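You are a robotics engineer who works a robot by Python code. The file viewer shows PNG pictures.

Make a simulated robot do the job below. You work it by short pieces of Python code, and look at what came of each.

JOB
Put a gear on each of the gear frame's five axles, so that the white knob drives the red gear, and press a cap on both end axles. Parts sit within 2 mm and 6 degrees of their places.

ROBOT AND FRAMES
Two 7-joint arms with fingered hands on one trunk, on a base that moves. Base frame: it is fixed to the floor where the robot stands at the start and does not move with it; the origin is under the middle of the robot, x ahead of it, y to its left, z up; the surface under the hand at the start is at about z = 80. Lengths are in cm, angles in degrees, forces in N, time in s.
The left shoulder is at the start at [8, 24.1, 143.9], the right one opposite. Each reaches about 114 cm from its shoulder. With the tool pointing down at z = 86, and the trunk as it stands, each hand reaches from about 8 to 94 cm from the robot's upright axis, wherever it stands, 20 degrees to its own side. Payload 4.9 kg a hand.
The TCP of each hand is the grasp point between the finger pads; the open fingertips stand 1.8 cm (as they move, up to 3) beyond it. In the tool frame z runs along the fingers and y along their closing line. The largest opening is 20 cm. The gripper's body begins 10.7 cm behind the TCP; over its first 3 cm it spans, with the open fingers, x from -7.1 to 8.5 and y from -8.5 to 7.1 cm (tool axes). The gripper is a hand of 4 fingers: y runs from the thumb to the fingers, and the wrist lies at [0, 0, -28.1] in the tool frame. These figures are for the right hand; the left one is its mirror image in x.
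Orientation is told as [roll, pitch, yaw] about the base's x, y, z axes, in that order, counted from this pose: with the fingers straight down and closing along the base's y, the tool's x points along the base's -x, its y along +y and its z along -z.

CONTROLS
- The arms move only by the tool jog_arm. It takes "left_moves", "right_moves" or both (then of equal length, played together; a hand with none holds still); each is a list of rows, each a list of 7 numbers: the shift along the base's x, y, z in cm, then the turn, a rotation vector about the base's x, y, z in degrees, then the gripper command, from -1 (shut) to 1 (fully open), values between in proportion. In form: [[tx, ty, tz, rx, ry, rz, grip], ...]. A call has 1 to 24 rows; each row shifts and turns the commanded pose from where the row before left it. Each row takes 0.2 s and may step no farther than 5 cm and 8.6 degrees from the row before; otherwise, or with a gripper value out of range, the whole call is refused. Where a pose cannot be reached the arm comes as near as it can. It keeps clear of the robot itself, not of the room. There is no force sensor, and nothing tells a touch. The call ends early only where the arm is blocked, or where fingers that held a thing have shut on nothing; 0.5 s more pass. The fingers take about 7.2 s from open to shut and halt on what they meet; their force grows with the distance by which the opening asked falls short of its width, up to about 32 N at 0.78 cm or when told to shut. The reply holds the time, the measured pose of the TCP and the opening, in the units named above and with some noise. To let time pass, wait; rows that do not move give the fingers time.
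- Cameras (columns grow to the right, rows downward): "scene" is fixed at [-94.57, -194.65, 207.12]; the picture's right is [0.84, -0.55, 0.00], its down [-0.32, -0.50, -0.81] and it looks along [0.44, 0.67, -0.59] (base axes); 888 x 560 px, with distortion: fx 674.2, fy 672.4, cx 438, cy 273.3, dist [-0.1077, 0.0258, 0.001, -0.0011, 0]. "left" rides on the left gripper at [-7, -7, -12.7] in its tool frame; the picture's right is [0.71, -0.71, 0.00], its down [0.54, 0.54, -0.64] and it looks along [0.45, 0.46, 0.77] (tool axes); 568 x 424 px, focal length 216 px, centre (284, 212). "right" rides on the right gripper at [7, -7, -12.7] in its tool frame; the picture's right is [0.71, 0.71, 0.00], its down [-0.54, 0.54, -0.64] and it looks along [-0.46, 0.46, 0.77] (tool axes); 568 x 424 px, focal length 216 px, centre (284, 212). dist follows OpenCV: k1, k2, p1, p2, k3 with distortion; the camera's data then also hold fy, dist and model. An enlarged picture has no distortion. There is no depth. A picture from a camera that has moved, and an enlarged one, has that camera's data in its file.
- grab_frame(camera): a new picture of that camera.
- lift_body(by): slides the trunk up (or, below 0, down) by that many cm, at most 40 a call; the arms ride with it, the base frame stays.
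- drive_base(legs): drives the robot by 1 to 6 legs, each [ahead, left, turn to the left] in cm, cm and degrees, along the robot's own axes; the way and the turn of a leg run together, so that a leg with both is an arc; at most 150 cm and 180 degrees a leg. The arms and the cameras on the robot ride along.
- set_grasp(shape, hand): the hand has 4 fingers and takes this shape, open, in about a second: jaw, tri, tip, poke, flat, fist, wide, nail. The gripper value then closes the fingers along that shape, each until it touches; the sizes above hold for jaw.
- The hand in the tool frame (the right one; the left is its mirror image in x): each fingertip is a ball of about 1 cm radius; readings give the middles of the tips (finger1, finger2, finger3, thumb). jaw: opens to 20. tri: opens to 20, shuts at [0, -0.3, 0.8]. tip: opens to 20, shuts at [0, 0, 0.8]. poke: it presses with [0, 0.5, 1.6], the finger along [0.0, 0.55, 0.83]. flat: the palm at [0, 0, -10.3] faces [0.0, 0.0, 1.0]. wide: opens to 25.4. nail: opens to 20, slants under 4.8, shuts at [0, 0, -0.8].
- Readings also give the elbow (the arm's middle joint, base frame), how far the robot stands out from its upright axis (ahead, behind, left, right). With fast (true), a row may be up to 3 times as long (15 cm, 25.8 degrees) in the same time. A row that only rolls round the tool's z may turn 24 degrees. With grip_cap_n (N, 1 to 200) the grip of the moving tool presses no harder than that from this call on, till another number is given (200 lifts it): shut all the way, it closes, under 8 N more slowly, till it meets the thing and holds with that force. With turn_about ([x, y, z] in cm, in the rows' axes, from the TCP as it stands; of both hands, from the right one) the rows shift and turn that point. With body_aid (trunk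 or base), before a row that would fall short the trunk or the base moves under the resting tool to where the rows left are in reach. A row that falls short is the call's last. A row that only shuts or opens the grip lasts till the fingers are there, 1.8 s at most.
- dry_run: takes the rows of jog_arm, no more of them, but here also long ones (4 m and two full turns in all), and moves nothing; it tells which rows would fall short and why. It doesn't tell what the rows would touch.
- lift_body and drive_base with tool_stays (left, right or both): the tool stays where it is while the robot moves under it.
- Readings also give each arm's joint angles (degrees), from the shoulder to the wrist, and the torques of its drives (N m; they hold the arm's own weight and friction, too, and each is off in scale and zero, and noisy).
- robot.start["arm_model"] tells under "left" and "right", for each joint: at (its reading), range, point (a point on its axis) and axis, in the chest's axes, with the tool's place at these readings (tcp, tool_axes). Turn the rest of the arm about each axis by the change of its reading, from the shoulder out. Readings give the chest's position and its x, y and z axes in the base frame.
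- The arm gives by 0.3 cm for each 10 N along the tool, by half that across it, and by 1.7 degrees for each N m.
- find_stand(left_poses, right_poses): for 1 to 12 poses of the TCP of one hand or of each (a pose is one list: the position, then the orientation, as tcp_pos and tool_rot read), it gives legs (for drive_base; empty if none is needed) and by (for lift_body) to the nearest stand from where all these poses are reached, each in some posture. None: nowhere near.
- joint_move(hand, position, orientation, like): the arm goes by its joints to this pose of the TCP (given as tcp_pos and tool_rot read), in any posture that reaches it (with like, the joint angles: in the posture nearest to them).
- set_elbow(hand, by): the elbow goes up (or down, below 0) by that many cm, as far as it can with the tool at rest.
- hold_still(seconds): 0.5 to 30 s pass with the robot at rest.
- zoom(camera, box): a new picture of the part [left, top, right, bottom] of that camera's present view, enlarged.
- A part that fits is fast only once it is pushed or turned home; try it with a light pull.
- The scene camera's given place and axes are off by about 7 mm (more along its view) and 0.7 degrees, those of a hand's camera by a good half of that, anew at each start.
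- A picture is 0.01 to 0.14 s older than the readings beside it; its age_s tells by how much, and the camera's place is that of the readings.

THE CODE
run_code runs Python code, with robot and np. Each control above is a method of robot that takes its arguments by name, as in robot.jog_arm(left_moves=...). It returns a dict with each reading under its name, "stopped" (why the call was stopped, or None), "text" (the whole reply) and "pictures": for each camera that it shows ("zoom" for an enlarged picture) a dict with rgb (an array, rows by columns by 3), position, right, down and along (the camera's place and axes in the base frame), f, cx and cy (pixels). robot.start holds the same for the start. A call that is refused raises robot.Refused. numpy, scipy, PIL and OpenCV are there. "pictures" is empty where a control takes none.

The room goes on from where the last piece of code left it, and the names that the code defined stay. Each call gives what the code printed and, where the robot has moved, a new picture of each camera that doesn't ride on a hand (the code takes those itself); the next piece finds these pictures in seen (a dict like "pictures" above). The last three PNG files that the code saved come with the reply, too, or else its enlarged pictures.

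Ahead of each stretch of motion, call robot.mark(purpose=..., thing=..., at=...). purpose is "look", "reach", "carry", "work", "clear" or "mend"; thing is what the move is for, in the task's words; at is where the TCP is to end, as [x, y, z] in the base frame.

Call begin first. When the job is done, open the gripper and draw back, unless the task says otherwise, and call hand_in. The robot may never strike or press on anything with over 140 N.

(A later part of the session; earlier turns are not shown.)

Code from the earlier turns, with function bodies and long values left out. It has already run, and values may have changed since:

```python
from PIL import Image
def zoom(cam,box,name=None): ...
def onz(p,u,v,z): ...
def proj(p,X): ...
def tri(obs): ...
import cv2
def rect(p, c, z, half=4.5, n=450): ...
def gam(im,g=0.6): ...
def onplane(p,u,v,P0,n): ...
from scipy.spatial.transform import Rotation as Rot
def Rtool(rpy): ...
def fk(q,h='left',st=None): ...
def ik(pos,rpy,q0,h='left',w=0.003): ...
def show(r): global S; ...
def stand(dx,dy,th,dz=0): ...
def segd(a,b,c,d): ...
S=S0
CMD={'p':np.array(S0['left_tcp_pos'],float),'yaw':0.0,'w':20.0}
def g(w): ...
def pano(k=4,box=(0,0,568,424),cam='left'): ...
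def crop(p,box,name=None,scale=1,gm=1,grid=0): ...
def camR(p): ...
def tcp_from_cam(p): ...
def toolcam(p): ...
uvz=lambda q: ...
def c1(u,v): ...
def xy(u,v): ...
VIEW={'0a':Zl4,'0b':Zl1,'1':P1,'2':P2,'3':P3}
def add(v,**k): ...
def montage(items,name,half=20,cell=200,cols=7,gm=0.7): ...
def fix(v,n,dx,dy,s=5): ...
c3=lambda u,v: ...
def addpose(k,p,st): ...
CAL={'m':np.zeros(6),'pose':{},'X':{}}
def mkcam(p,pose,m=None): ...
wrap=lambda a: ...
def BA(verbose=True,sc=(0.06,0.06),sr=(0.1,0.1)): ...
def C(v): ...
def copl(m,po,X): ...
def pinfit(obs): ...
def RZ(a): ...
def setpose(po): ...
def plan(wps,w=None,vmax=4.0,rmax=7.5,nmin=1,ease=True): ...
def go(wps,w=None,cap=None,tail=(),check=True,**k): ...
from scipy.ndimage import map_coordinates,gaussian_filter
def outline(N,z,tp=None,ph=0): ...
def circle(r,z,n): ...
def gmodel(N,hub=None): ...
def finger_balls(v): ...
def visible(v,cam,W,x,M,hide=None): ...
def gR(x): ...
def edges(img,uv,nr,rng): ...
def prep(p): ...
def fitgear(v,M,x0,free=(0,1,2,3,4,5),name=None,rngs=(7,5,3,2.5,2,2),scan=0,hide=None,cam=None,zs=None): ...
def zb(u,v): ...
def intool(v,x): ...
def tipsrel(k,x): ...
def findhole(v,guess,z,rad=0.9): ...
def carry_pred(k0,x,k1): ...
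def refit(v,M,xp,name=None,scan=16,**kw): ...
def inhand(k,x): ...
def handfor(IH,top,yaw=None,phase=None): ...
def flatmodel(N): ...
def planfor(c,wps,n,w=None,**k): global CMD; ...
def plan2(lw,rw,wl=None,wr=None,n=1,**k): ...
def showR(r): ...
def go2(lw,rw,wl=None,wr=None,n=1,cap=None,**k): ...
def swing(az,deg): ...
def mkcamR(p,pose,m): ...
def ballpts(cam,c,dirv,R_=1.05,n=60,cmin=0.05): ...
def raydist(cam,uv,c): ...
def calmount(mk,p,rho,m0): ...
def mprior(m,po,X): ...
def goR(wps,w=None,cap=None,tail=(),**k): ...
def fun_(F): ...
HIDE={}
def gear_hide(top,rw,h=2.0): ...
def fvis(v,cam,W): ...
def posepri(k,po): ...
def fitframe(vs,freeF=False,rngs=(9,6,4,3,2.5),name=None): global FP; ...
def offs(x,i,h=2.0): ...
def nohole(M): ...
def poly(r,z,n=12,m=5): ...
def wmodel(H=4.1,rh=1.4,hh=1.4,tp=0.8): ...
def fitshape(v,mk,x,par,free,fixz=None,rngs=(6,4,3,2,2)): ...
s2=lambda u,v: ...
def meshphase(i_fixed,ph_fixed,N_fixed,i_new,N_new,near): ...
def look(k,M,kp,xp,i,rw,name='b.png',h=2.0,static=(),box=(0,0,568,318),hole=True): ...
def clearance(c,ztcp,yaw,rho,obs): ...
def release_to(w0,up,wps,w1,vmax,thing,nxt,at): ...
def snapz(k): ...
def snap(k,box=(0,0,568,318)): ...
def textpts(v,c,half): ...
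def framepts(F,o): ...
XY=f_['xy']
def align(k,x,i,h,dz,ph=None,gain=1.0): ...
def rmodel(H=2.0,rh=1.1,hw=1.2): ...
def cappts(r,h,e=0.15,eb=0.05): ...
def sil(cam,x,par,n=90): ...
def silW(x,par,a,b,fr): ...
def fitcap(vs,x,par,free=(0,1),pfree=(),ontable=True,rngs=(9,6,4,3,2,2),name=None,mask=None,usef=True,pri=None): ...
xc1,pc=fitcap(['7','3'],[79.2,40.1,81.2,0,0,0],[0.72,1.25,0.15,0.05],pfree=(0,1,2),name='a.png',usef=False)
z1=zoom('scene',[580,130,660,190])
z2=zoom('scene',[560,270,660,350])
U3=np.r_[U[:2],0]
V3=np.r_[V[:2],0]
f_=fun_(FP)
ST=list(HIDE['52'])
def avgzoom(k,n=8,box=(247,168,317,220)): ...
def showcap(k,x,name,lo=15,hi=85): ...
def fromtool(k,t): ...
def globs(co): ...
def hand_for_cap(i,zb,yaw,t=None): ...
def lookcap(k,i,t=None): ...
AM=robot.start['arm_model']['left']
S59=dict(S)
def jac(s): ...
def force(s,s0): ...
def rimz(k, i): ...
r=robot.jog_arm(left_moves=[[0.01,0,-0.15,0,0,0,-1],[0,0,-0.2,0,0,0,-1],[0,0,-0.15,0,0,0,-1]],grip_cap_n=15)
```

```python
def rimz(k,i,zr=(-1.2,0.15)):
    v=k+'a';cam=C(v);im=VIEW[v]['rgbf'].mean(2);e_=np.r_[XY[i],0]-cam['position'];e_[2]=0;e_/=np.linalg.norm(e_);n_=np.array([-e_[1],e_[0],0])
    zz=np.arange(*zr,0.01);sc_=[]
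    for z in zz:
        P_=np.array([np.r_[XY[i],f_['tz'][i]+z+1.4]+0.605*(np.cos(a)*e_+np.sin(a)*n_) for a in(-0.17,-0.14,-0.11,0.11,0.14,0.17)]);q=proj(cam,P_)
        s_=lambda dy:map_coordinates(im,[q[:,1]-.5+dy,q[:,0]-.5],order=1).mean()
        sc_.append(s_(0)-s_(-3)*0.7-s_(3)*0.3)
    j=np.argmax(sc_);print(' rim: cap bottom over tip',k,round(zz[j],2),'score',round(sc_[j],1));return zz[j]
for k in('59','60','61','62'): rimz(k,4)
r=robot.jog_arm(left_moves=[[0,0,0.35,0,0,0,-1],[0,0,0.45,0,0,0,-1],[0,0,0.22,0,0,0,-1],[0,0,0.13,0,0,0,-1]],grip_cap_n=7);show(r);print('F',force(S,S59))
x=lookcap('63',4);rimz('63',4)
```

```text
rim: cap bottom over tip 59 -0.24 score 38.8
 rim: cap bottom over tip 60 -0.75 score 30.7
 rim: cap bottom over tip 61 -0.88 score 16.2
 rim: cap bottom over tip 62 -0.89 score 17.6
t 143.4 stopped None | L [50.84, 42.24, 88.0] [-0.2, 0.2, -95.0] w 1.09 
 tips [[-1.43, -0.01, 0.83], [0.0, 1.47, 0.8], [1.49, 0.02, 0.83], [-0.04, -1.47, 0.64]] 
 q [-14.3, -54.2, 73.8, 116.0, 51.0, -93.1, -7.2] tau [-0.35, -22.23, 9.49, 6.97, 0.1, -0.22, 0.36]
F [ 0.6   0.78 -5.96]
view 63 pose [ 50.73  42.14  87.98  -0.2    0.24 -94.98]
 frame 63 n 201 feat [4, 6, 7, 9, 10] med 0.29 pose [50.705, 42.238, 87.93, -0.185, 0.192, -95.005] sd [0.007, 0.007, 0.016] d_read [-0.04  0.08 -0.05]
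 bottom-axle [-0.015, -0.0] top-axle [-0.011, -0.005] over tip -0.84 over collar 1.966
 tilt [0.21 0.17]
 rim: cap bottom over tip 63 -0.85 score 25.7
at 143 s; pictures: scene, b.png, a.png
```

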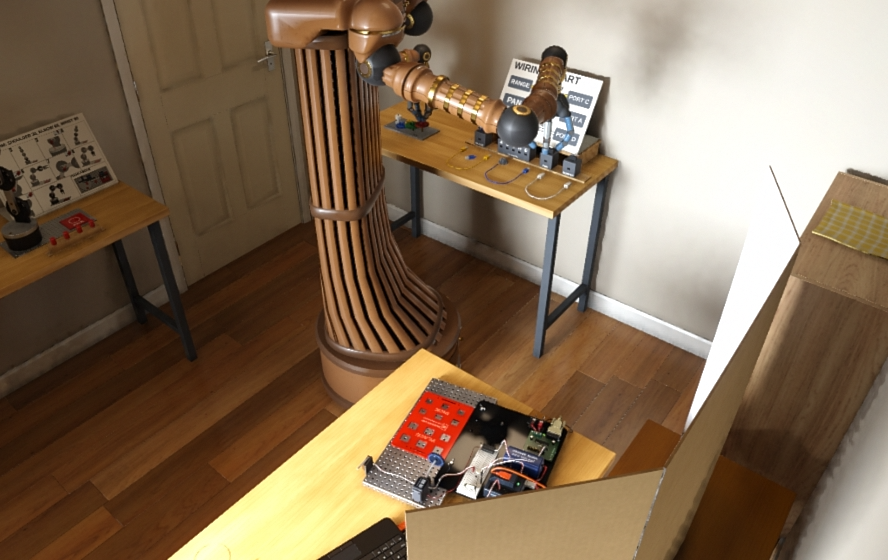

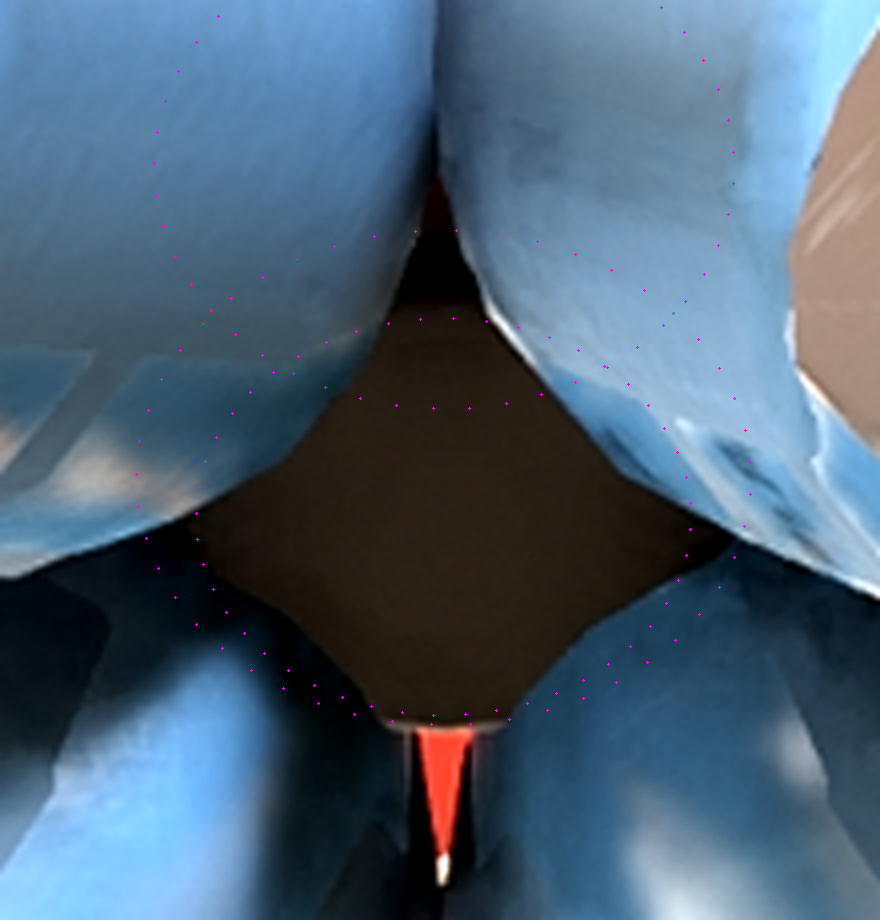

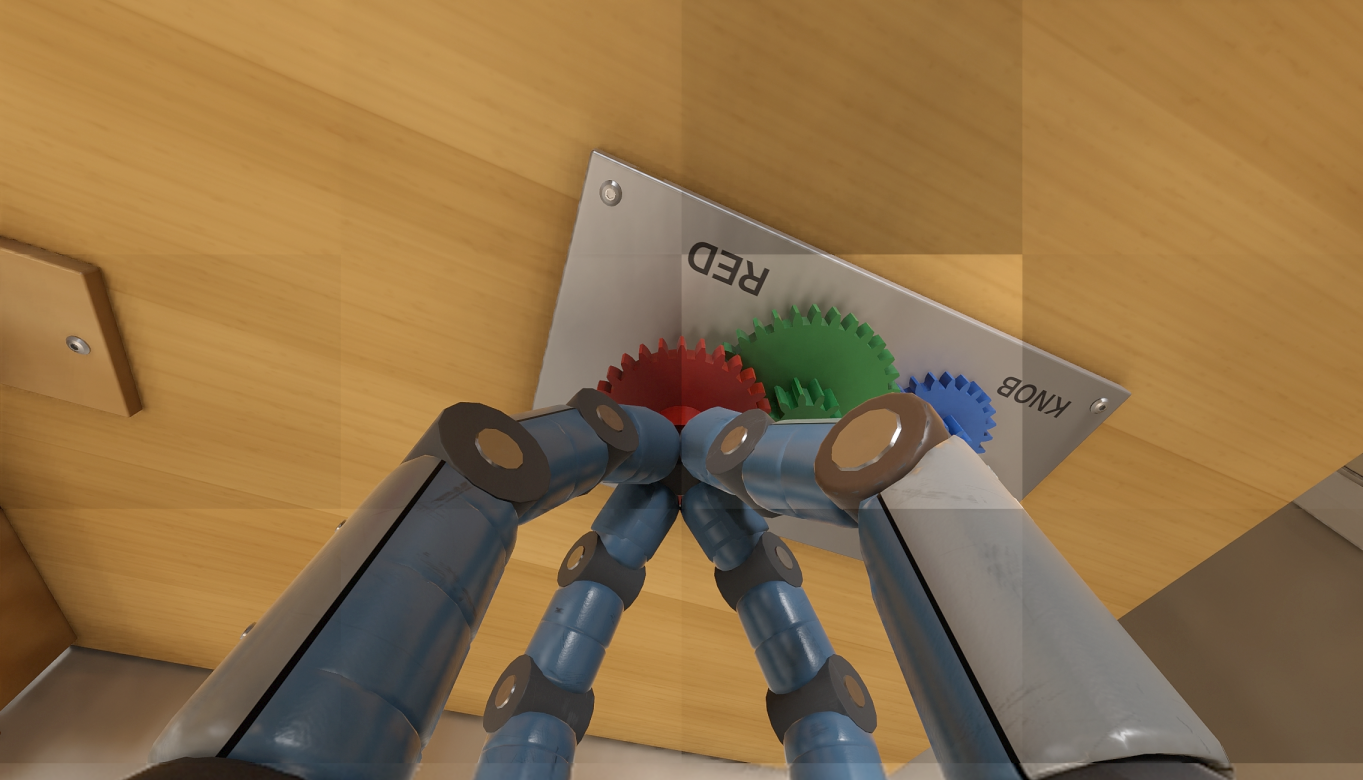

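```python
uvw=lambda P_:np.array([P_@U3,P_@V3,P_[2]]).round(2)
z4=zoom('scene',[530,195,590,235]);z5=zoom('scene',[515,330,575,370])
Image.fromarray(np.vstack([np.asarray(z4['rgb']),np.asarray(z5['rgb'])]).astype(np.uint8)).save('a.png')
print('back corner',uvw(onz(z1,557/1.3,370/1.3,80)),'back edge',uvw(onz(z1,320/1.3,296/1.3,80)))
print('leg back-right',uvw(onz(z2,360/1.3,357/1.3,0)),'leg front-right',uvw(onz(z2,330/1.3,388/1.3,0)),'leg front-left',uvw(onz(z2,272/1.3,362/1.3,0)))
print('skirt',[uvw(onz(z2,a/1.3,b/1.3,0)) for a,b in((40,190),(368,335),(665,466),(917,577))])
z6=zoom('scene',[600,145,630,175]);crop(z6,(0,0,888,562),'b.png',1.4,1.5)
z7=zoom('scene',[525,85,595,155]);crop(z7,(0,0,888,562),'c.png',1.4,0.7)
```

```text
back corner [ 93.32 -57.11  80.  ] back edge [ 93.42 -47.83  80.  ]
leg back-right [ 90.42 -55.1    0.  ] leg front-right [ 87.1  -55.09  -0.  ] leg front-left [ 87.12 -51.6    0.  ]
skirt [array([ 92.48, -34.14,   0.  ]), array([ 92.36, -54.55,   0.  ]), array([ 92.27, -71.97,  -0.  ]), array([ 92.22, -86.04,  -0.  ])]
at 143 s; pictures: a.png, b.png, c.png
```

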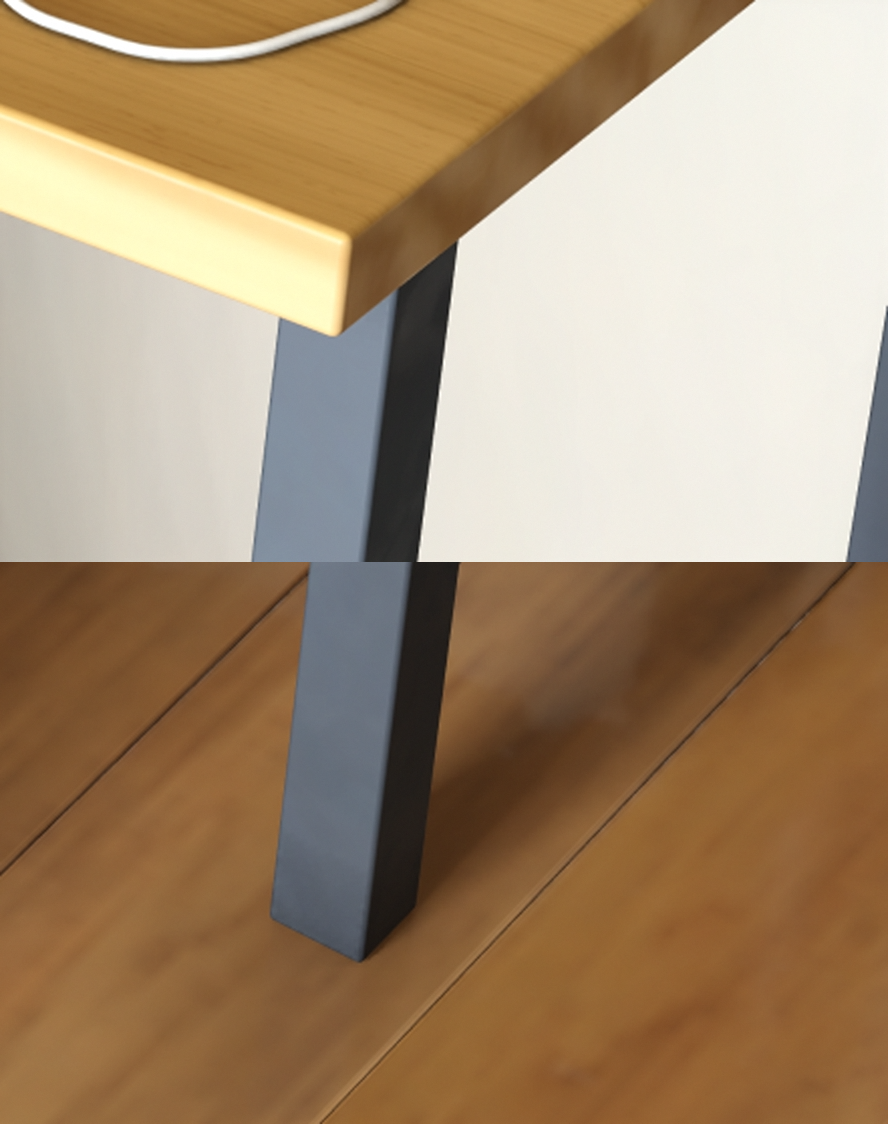

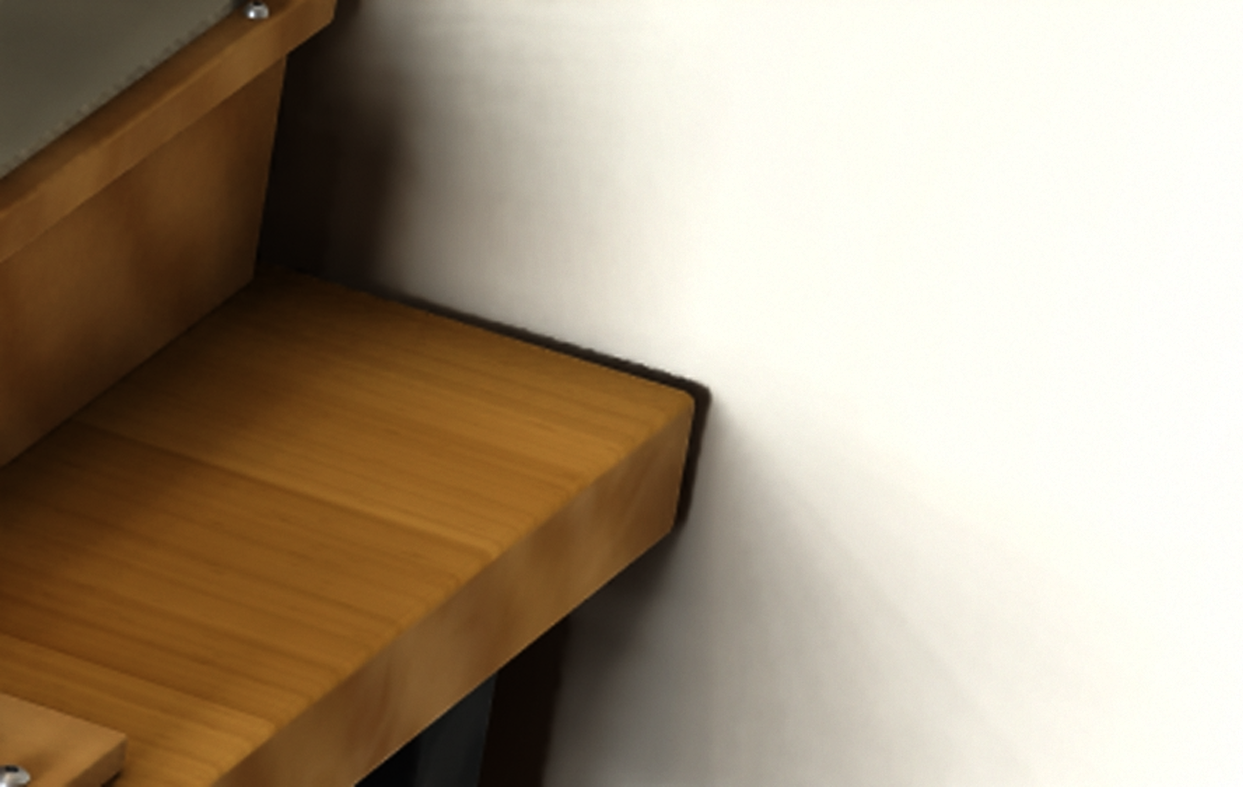

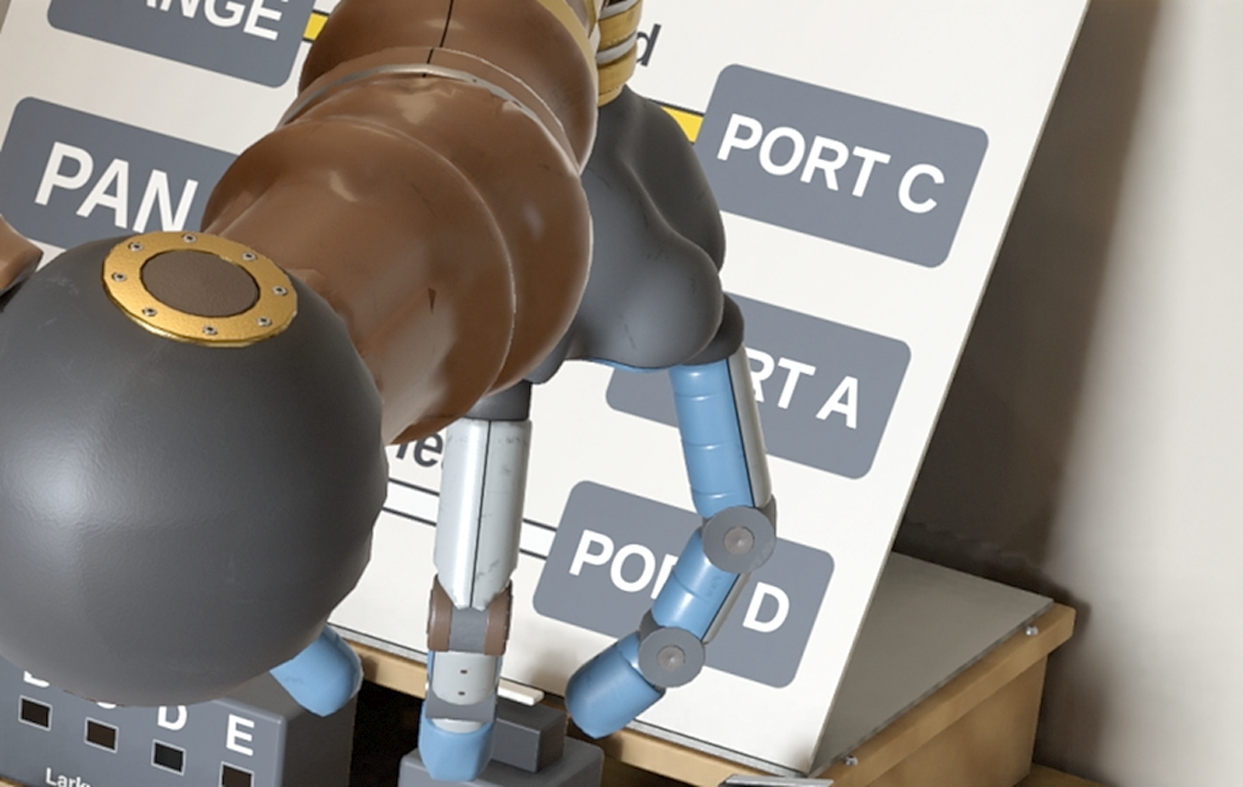

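```python
print('front corner',uvw(onz(z4,348,238,80)),'front leg',uvw(onz(z5,362,963-562,0)))
setpose(CAL['pose']['63']);CMD['p'][2]=88.14
release_to(2.2,2.8,None,None,None,'cap',None,None)
ST4=list(ST);ST=ST4+[(np.r_[XY[4],z],0.8) for z in(86.4,86.9,87.4)]
p=snap('64');HIDE['64']=list(ST);fitframe(['64'],rngs=(10,7,4,3,2))
PC=[0.69,1.39,0.14,0.05]
xC4,_=fitcap(['64z'],np.r_[XY[4],87.38,0,0,0],PC,free=(2,),ontable=False,name='b.png')
crop(C('64z'),(0,0,568,424),'a.png',2,0.7)
RT=Rot.from_rotvec(-np.radians(7)*V3/np.linalg.norm(V3))*RZ(-116.33);upT=RT.apply([0,0,1]);print('lean dir',upT@U3)
gc=np.r_[xc1[:2],81.13];gT=gc+0.8*upT;hov=gT+2.1*upT-0.3*U3
setpose(CAL['pose']['64'])
wps=[(hov-3*U3+[0,0,2.2],RT),(hov,None)]
rows,*_=plan(wps,2.2,vmax=[4.2,1.5]);print(len(rows),robot.dry_run(left_moves=rows)['text'])
assert abs(xC4[2]-87.38)<0.12 and upT@U3<0
robot.mark(purpose='reach',thing='cap',at=[float(a) for a in gT])
go(wps,2.2,vmax=[4.2,1.5])
p=snap('65');crop(p,(0,0,2272,1300),'c.png',0.6,0.7)
xc1h,_=fitcap(['65z'],xc1,PC,rngs=(14,9,6,4,3,2,2));print(intool('65',xc1h))
```

```text
front corner [ 39.42 -56.84  80.  ] front leg [ 46.42 -54.93   0.  ]
t 145.2 stopped None | L [50.86, 42.16, 91.1] [-0.1, 0.3, -95.0] w 2.09 
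 tips [[-2.15, -0.05, 0.8], [-0.02, 2.01, 0.79], [2.09, 0.01, 0.79], [0.1, -2.02, 0.88]] 
 q [-14.9, -55.4, 76.4, 118.6, 53.3, -95.9, -6.0] tau [-1.0, -22.31, 8.02, 5.21, 0.04, -0.05, 0.27]
view 64 pose [ 50.83  42.09  91.05  -0.1    0.39 -95.02]
 frame 64 n 190 feat [6, 7, 9, 10] med 0.25 pose [50.771, 42.094, 90.968, -0.104, 0.422, -95.036] sd [0.01, 0.01, 0.018] d_read [-0.07 -0.01 -0.09]
cap ['64z'] [50.692, 42.272, 87.331, 0.0, 0.0, 0.0] [0.69, 1.39, 0.14, 0.05] sd [0.012] n 64 med 0.64
lean dir -0.12186934340514752
10 every row is in reach
left fingertips at the last pose, as now bent (base frame): [[77.7, 38.0, 83.1], [80.4, 39.0, 83.4], [79.5, 41.8, 83.4], [76.8, 40.8, 83.0]]
t 147.7 stopped None | L [78.6, 39.86, 84.05] [4.6, 4.6, -116.2] w 2.09 
 tips [[-2.15, -0.05, 0.8], [-0.02, 2.01, 0.79], [2.09, 0.01, 0.79], [0.1, -2.02, 0.88]] 
 q [-54.3, -51.5, 90.5, 86.9, 49.0, -82.3, -21.2] tau [-0.09, -28.1, 8.2, 5.89, -0.25, 0.33, 0.37]
 rows 10 cmd [78.57 39.8  84.01] [   4.96    4.95 -116.12] err [0.03 0.06 0.04]
view 65 pose [  78.51   39.88   84.01    4.62    4.54 -116.12]
cap ['65z'] [79.214, 40.015, 81.39, 0.0, 0.0, 0.0] [0.69, 1.39, 0.14, 0.05] sd [0.004, 0.007] n 48 med 0.24
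(array([0.23, 0.36, 2.68]), array([ 0.08,  0.08, -0.99]))
at 148 s; pictures: scene, b.png, a.png, c.png
```

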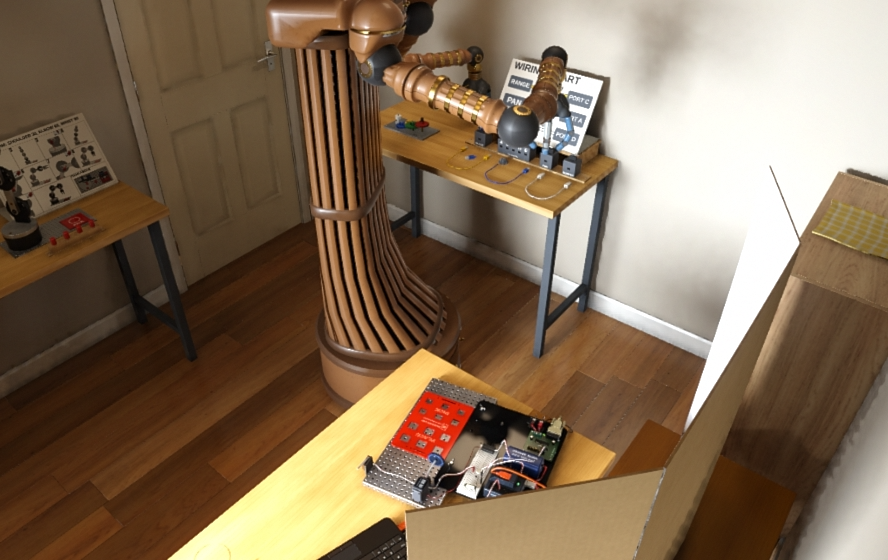

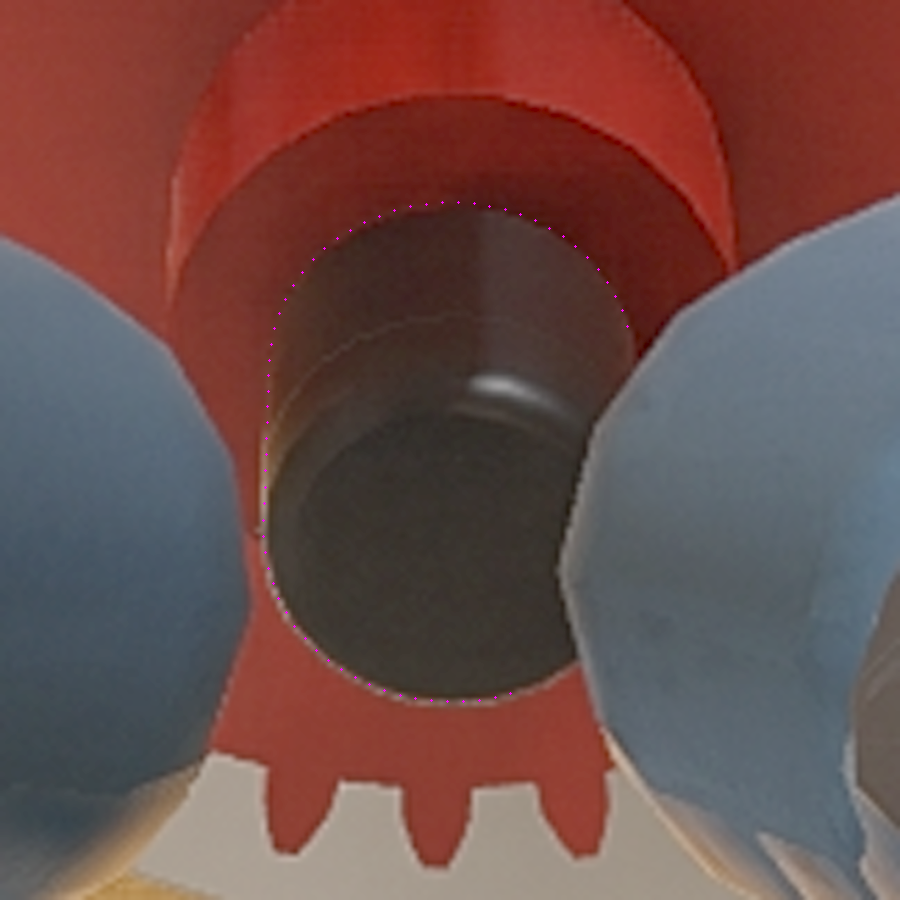

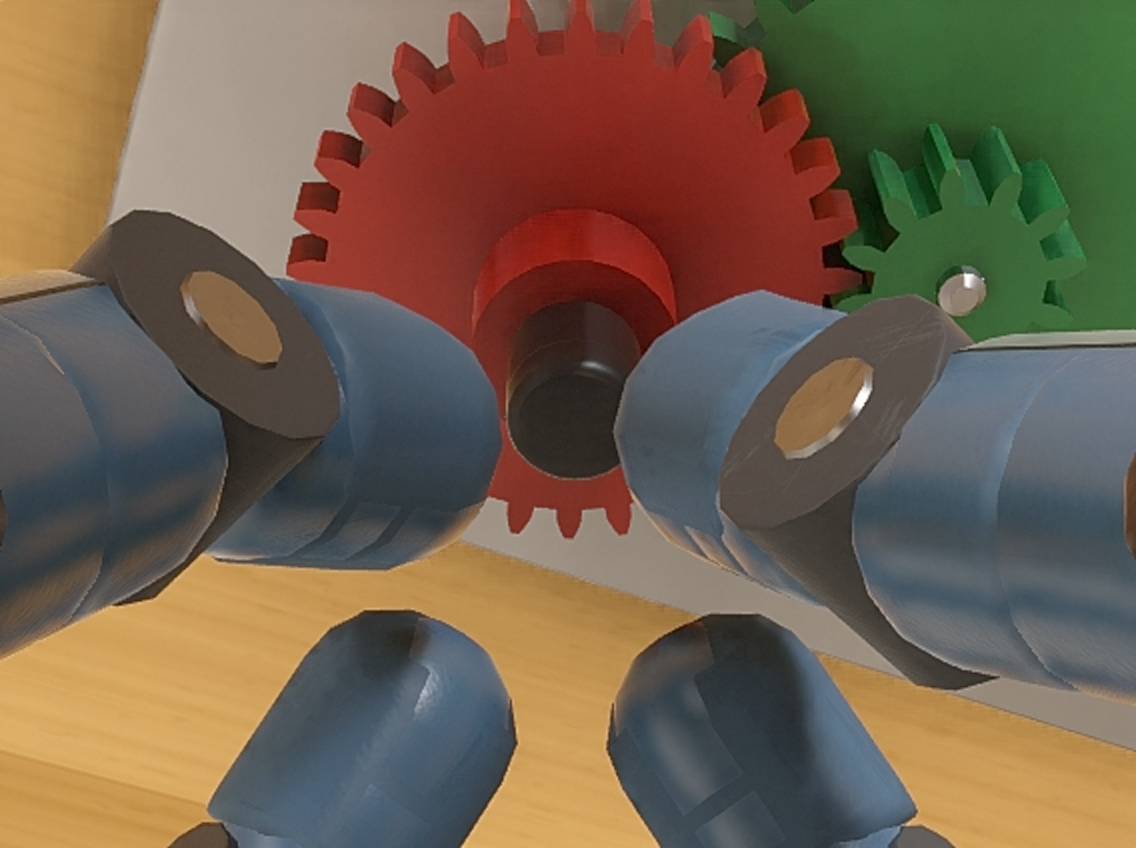

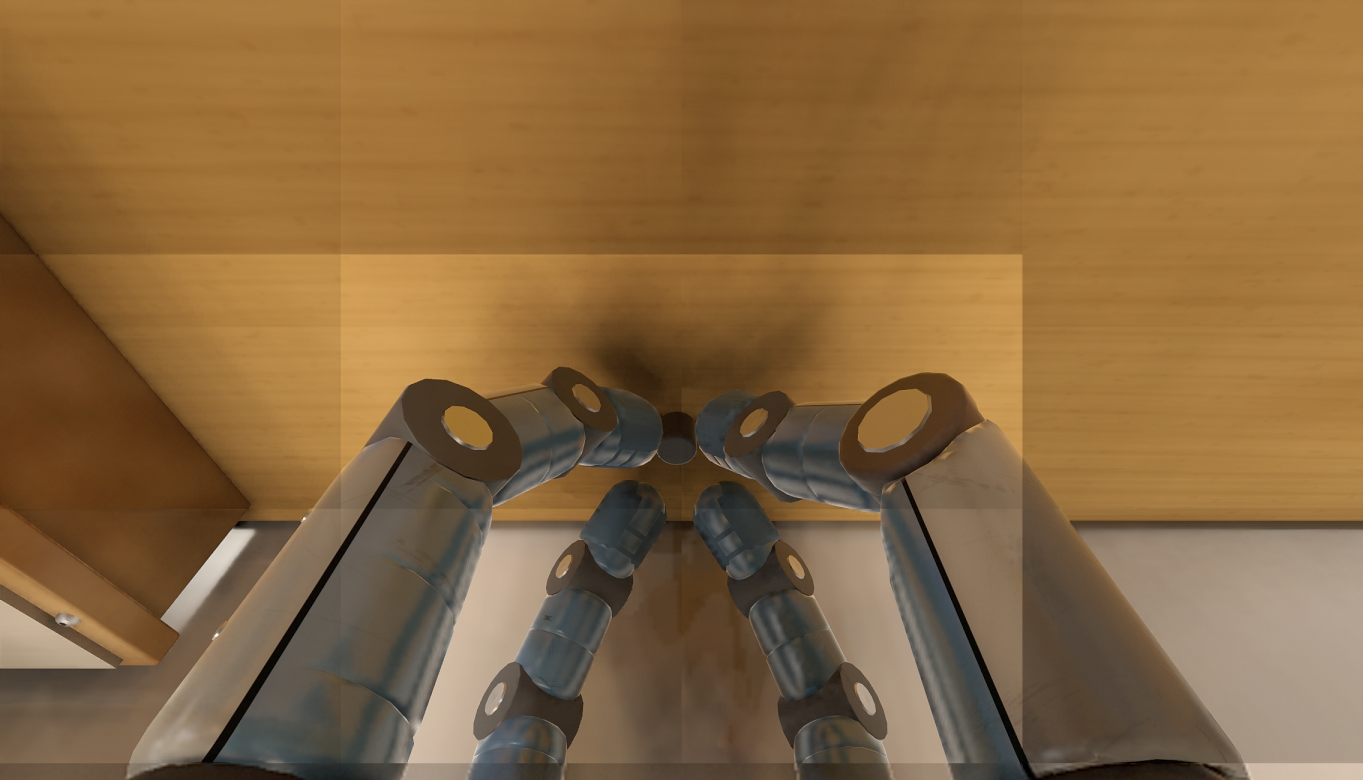

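```python
setpose(CAL['pose']['65'])
gT=np.r_[xc1h[:2],81.15]+0.8*upT
go([(gT+1.35*upT+0.08*U3,RT),(gT,None)],2.2,vmax=0.7);S66=dict(S);print('F',force(S,VIEW['65']['S']))
p=snap('66');avgzoom('66');crop(p,(0,0,2272,1300),'c.png',0.6,0.7)
xc1g,_=fitcap(['66z'],xc1h,PC,rngs=(14,9,6,4,3,2,2),name='b.png');print(intool('66',xc1g));tipsrel('66',xc1g)
crop(C('66z'),(0,0,568,424),'a.png',2,0.7)
```

```text
t 149.0 stopped None | L [79.14, 40.01, 82.13] [5.2, 5.1, -116.0] w 2.14 
 tips [[-2.15, -0.05, 0.8], [-0.02, 2.01, 0.79], [2.09, 0.01, 0.79], [0.02, -2.03, 0.74]] 
 q [-55.0, -50.6, 90.0, 84.5, 47.9, -79.5, -21.9] tau [-1.67, -27.3, 7.71, 4.92, -0.17, 0.57, 0.32]
 rows 5 cmd [79.12 39.98 81.94] [   4.96    4.95 -116.12] err [0.02 0.03 0.19]
F [-1.58 -0.07  3.06]
view 66 pose [  79.19   40.     82.09    5.35    5.18 -115.94]
cap ['66z'] [79.338, 39.914, 81.39, 0.0, 0.0, 0.0] [0.69, 1.39, 0.14, 0.05] sd [0.006, 0.005] n 62 med 0.56
(array([-0.08,  0.11,  0.71]), array([ 0.09,  0.09, -0.99]))
tips r [2.06 1.9  2.17 2.13] z [-0.29  0.1   0.1  -0.22] ang mod30 [29.98  5.62  6.37  0.79]
at 149 s; pictures: scene, c.png, b.png, a.png
```

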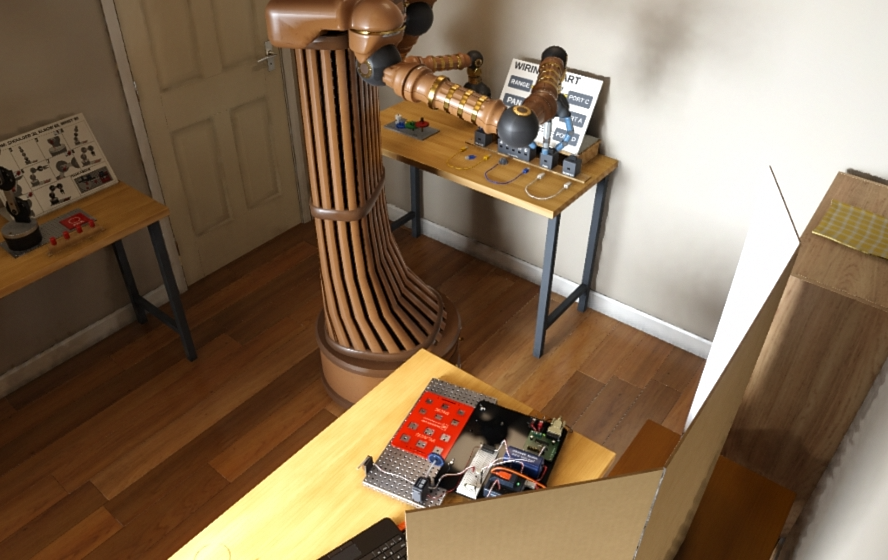

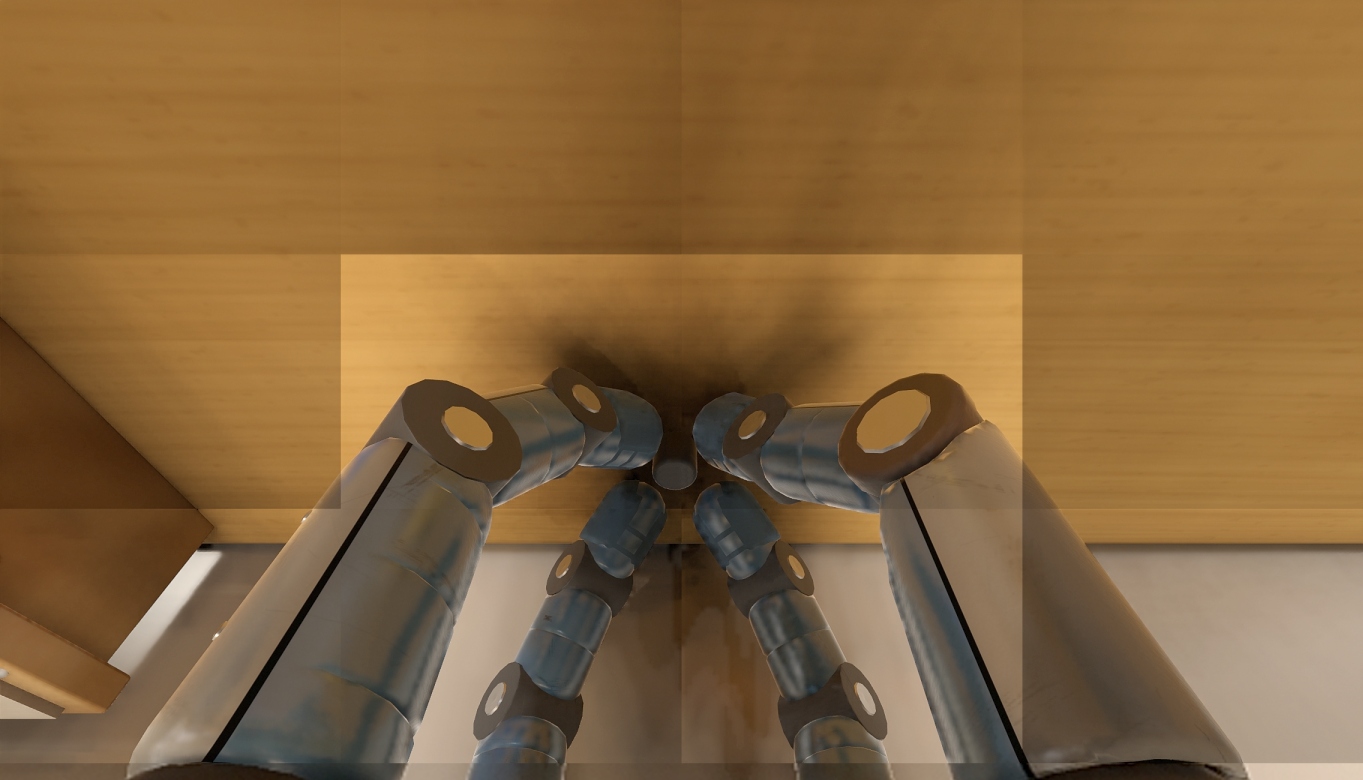

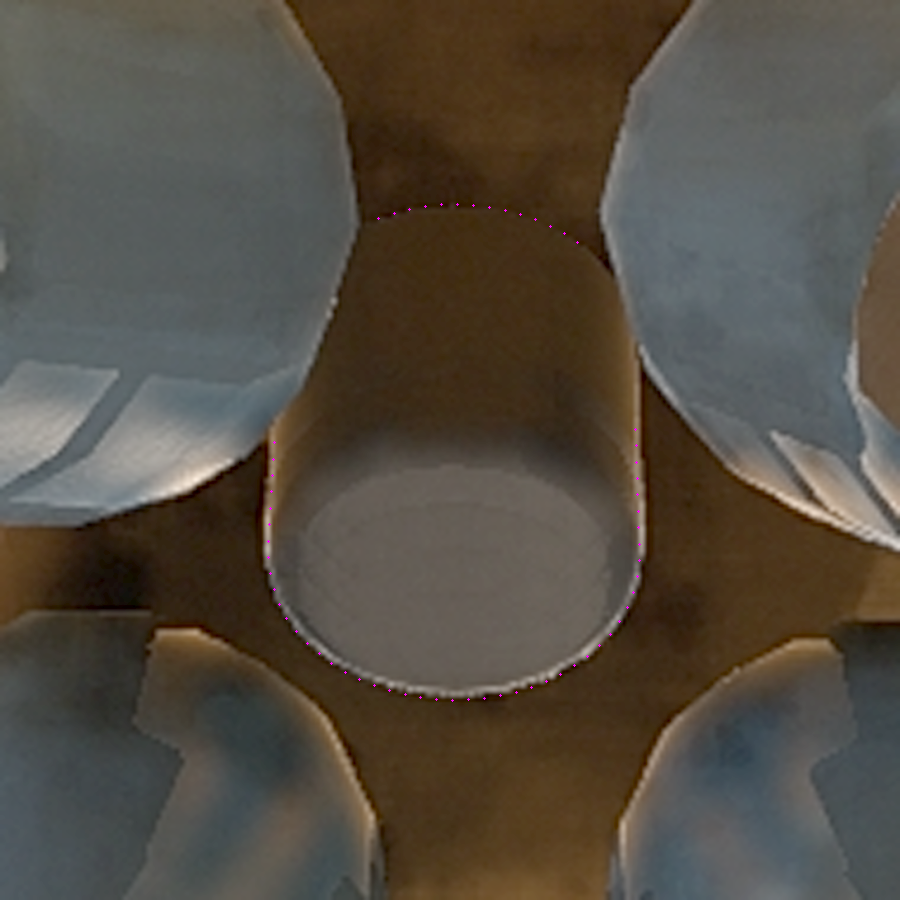

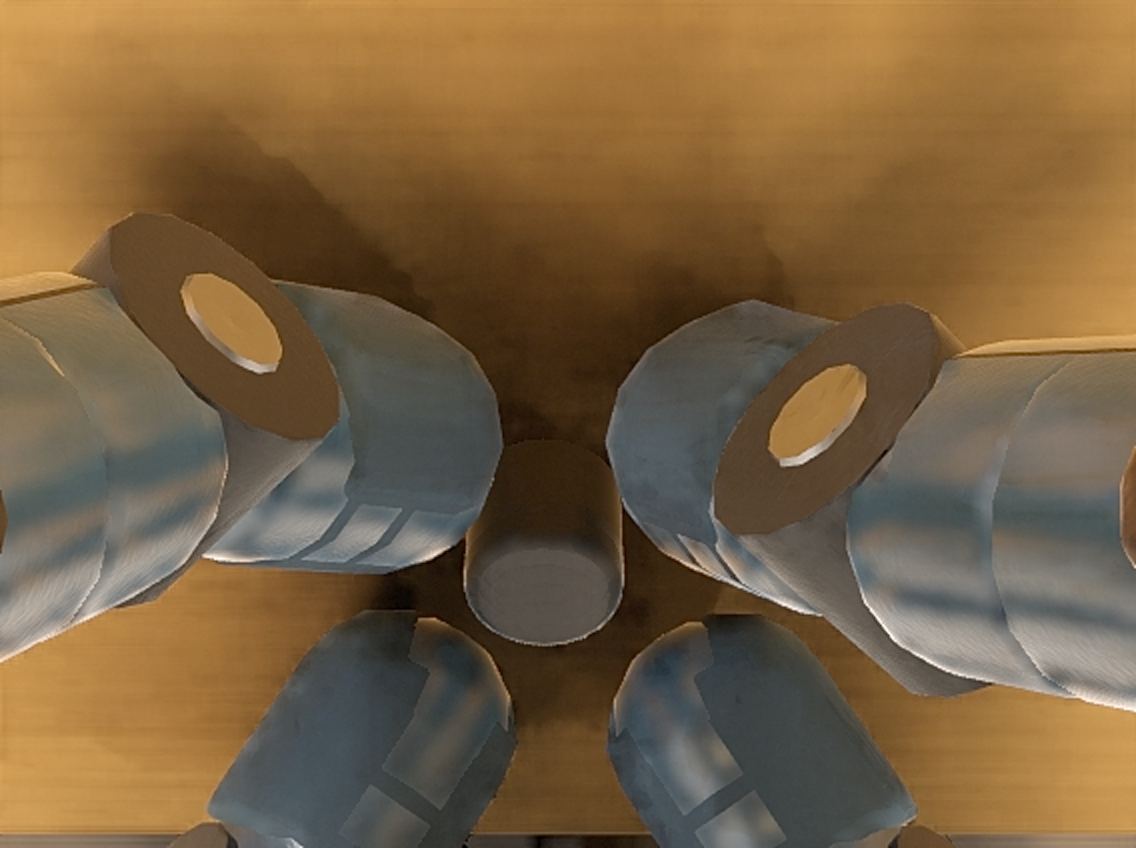

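```python
rowsA=[]
for v,vr in (('66',(24,30)),('66',(-1.5,-0.8)),('65',(25,31)),('52',(-1.6,-0.8)),('57',(-1.6,-0.8)),('61',(-1.6,-0.8)),('64',(-1.6,-0.8)),('44',(-1.6,-0.8)),('45',(-1.6,-0.8))):
    cam=C(v);zz=np.arange(79.0,82.0,0.02)
    P_=np.array([[U3*92.85+V3*a+[0,0,z] for z in zz] for a in np.linspace(*vr,15)]);q=proj(cam,P_)
    I_=map_coordinates(np.asarray(cam['rgb'],float)[...,2],[q[...,1]-.5,q[...,0]-.5],order=1).mean(0)
    R_2=map_coordinates(np.asarray(cam['rgb'],float)[...,0],[q[...,1]-.5,q[...,0]-.5],order=1).mean(0)
    o=cam['position'];te=(o[2]-80)/(92.85-o@U3)
    dI=np.gradient(I_);dR=np.gradient(R_2-I_)
    print(v,'tan',round(te,3),'edge',zz[np.argmin(dR)].round(2),'shadow',zz[np.argmax(dI*(zz>zz[np.argmin(dR)]+0.12))].round(2),dI.max().round(1))
T_=[]
for v in('66','65','52','57','44','35'):
    cam=C(v);a,z=np.meshgrid(np.linspace(-5,45,1500),np.linspace(84,78,180));q=proj(cam,U3*92.85+V3*a[...,None]+z[...,None]*np.array([0,0,1])).astype(np.float32)
    T_.append(gam(cv2.remap(np.asarray(cam['rgb']).astype(np.uint8),q[...,0]-.5,q[...,1]-.5,cv2.INTER_CUBIC),0.7))
Image.fromarray(np.vstack(T_)).save('a.png')
crop(zoom('left',[180,220,390,378]),(0,0,568,424),'b.png',2,0.7)
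zoom('scene',[440,40,520,140],'c.png')
```

```text
66 tan 0.808 edge 80.06 shadow 80.54 0.9
66 tan 0.808 edge 80.24 shadow 81.0 0.4
65 tan 0.911 edge 80.1 shadow 80.62 0.9
52 tan 0.56 edge 79.98 shadow 80.26 3.7
57 tan 0.53 edge 80.02 shadow 80.54 3.5
61 tan 0.496 edge 80.08 shadow 80.5 4.0
64 tan 0.576 edge 80.04 shadow 80.36 3.2
44 tan 0.349 edge 79.82 shadow 81.46 0.1
45 tan 0.303 edge 79.0 shadow 79.0 0.0
at 149 s; pictures: a.png, b.png, c.png
```

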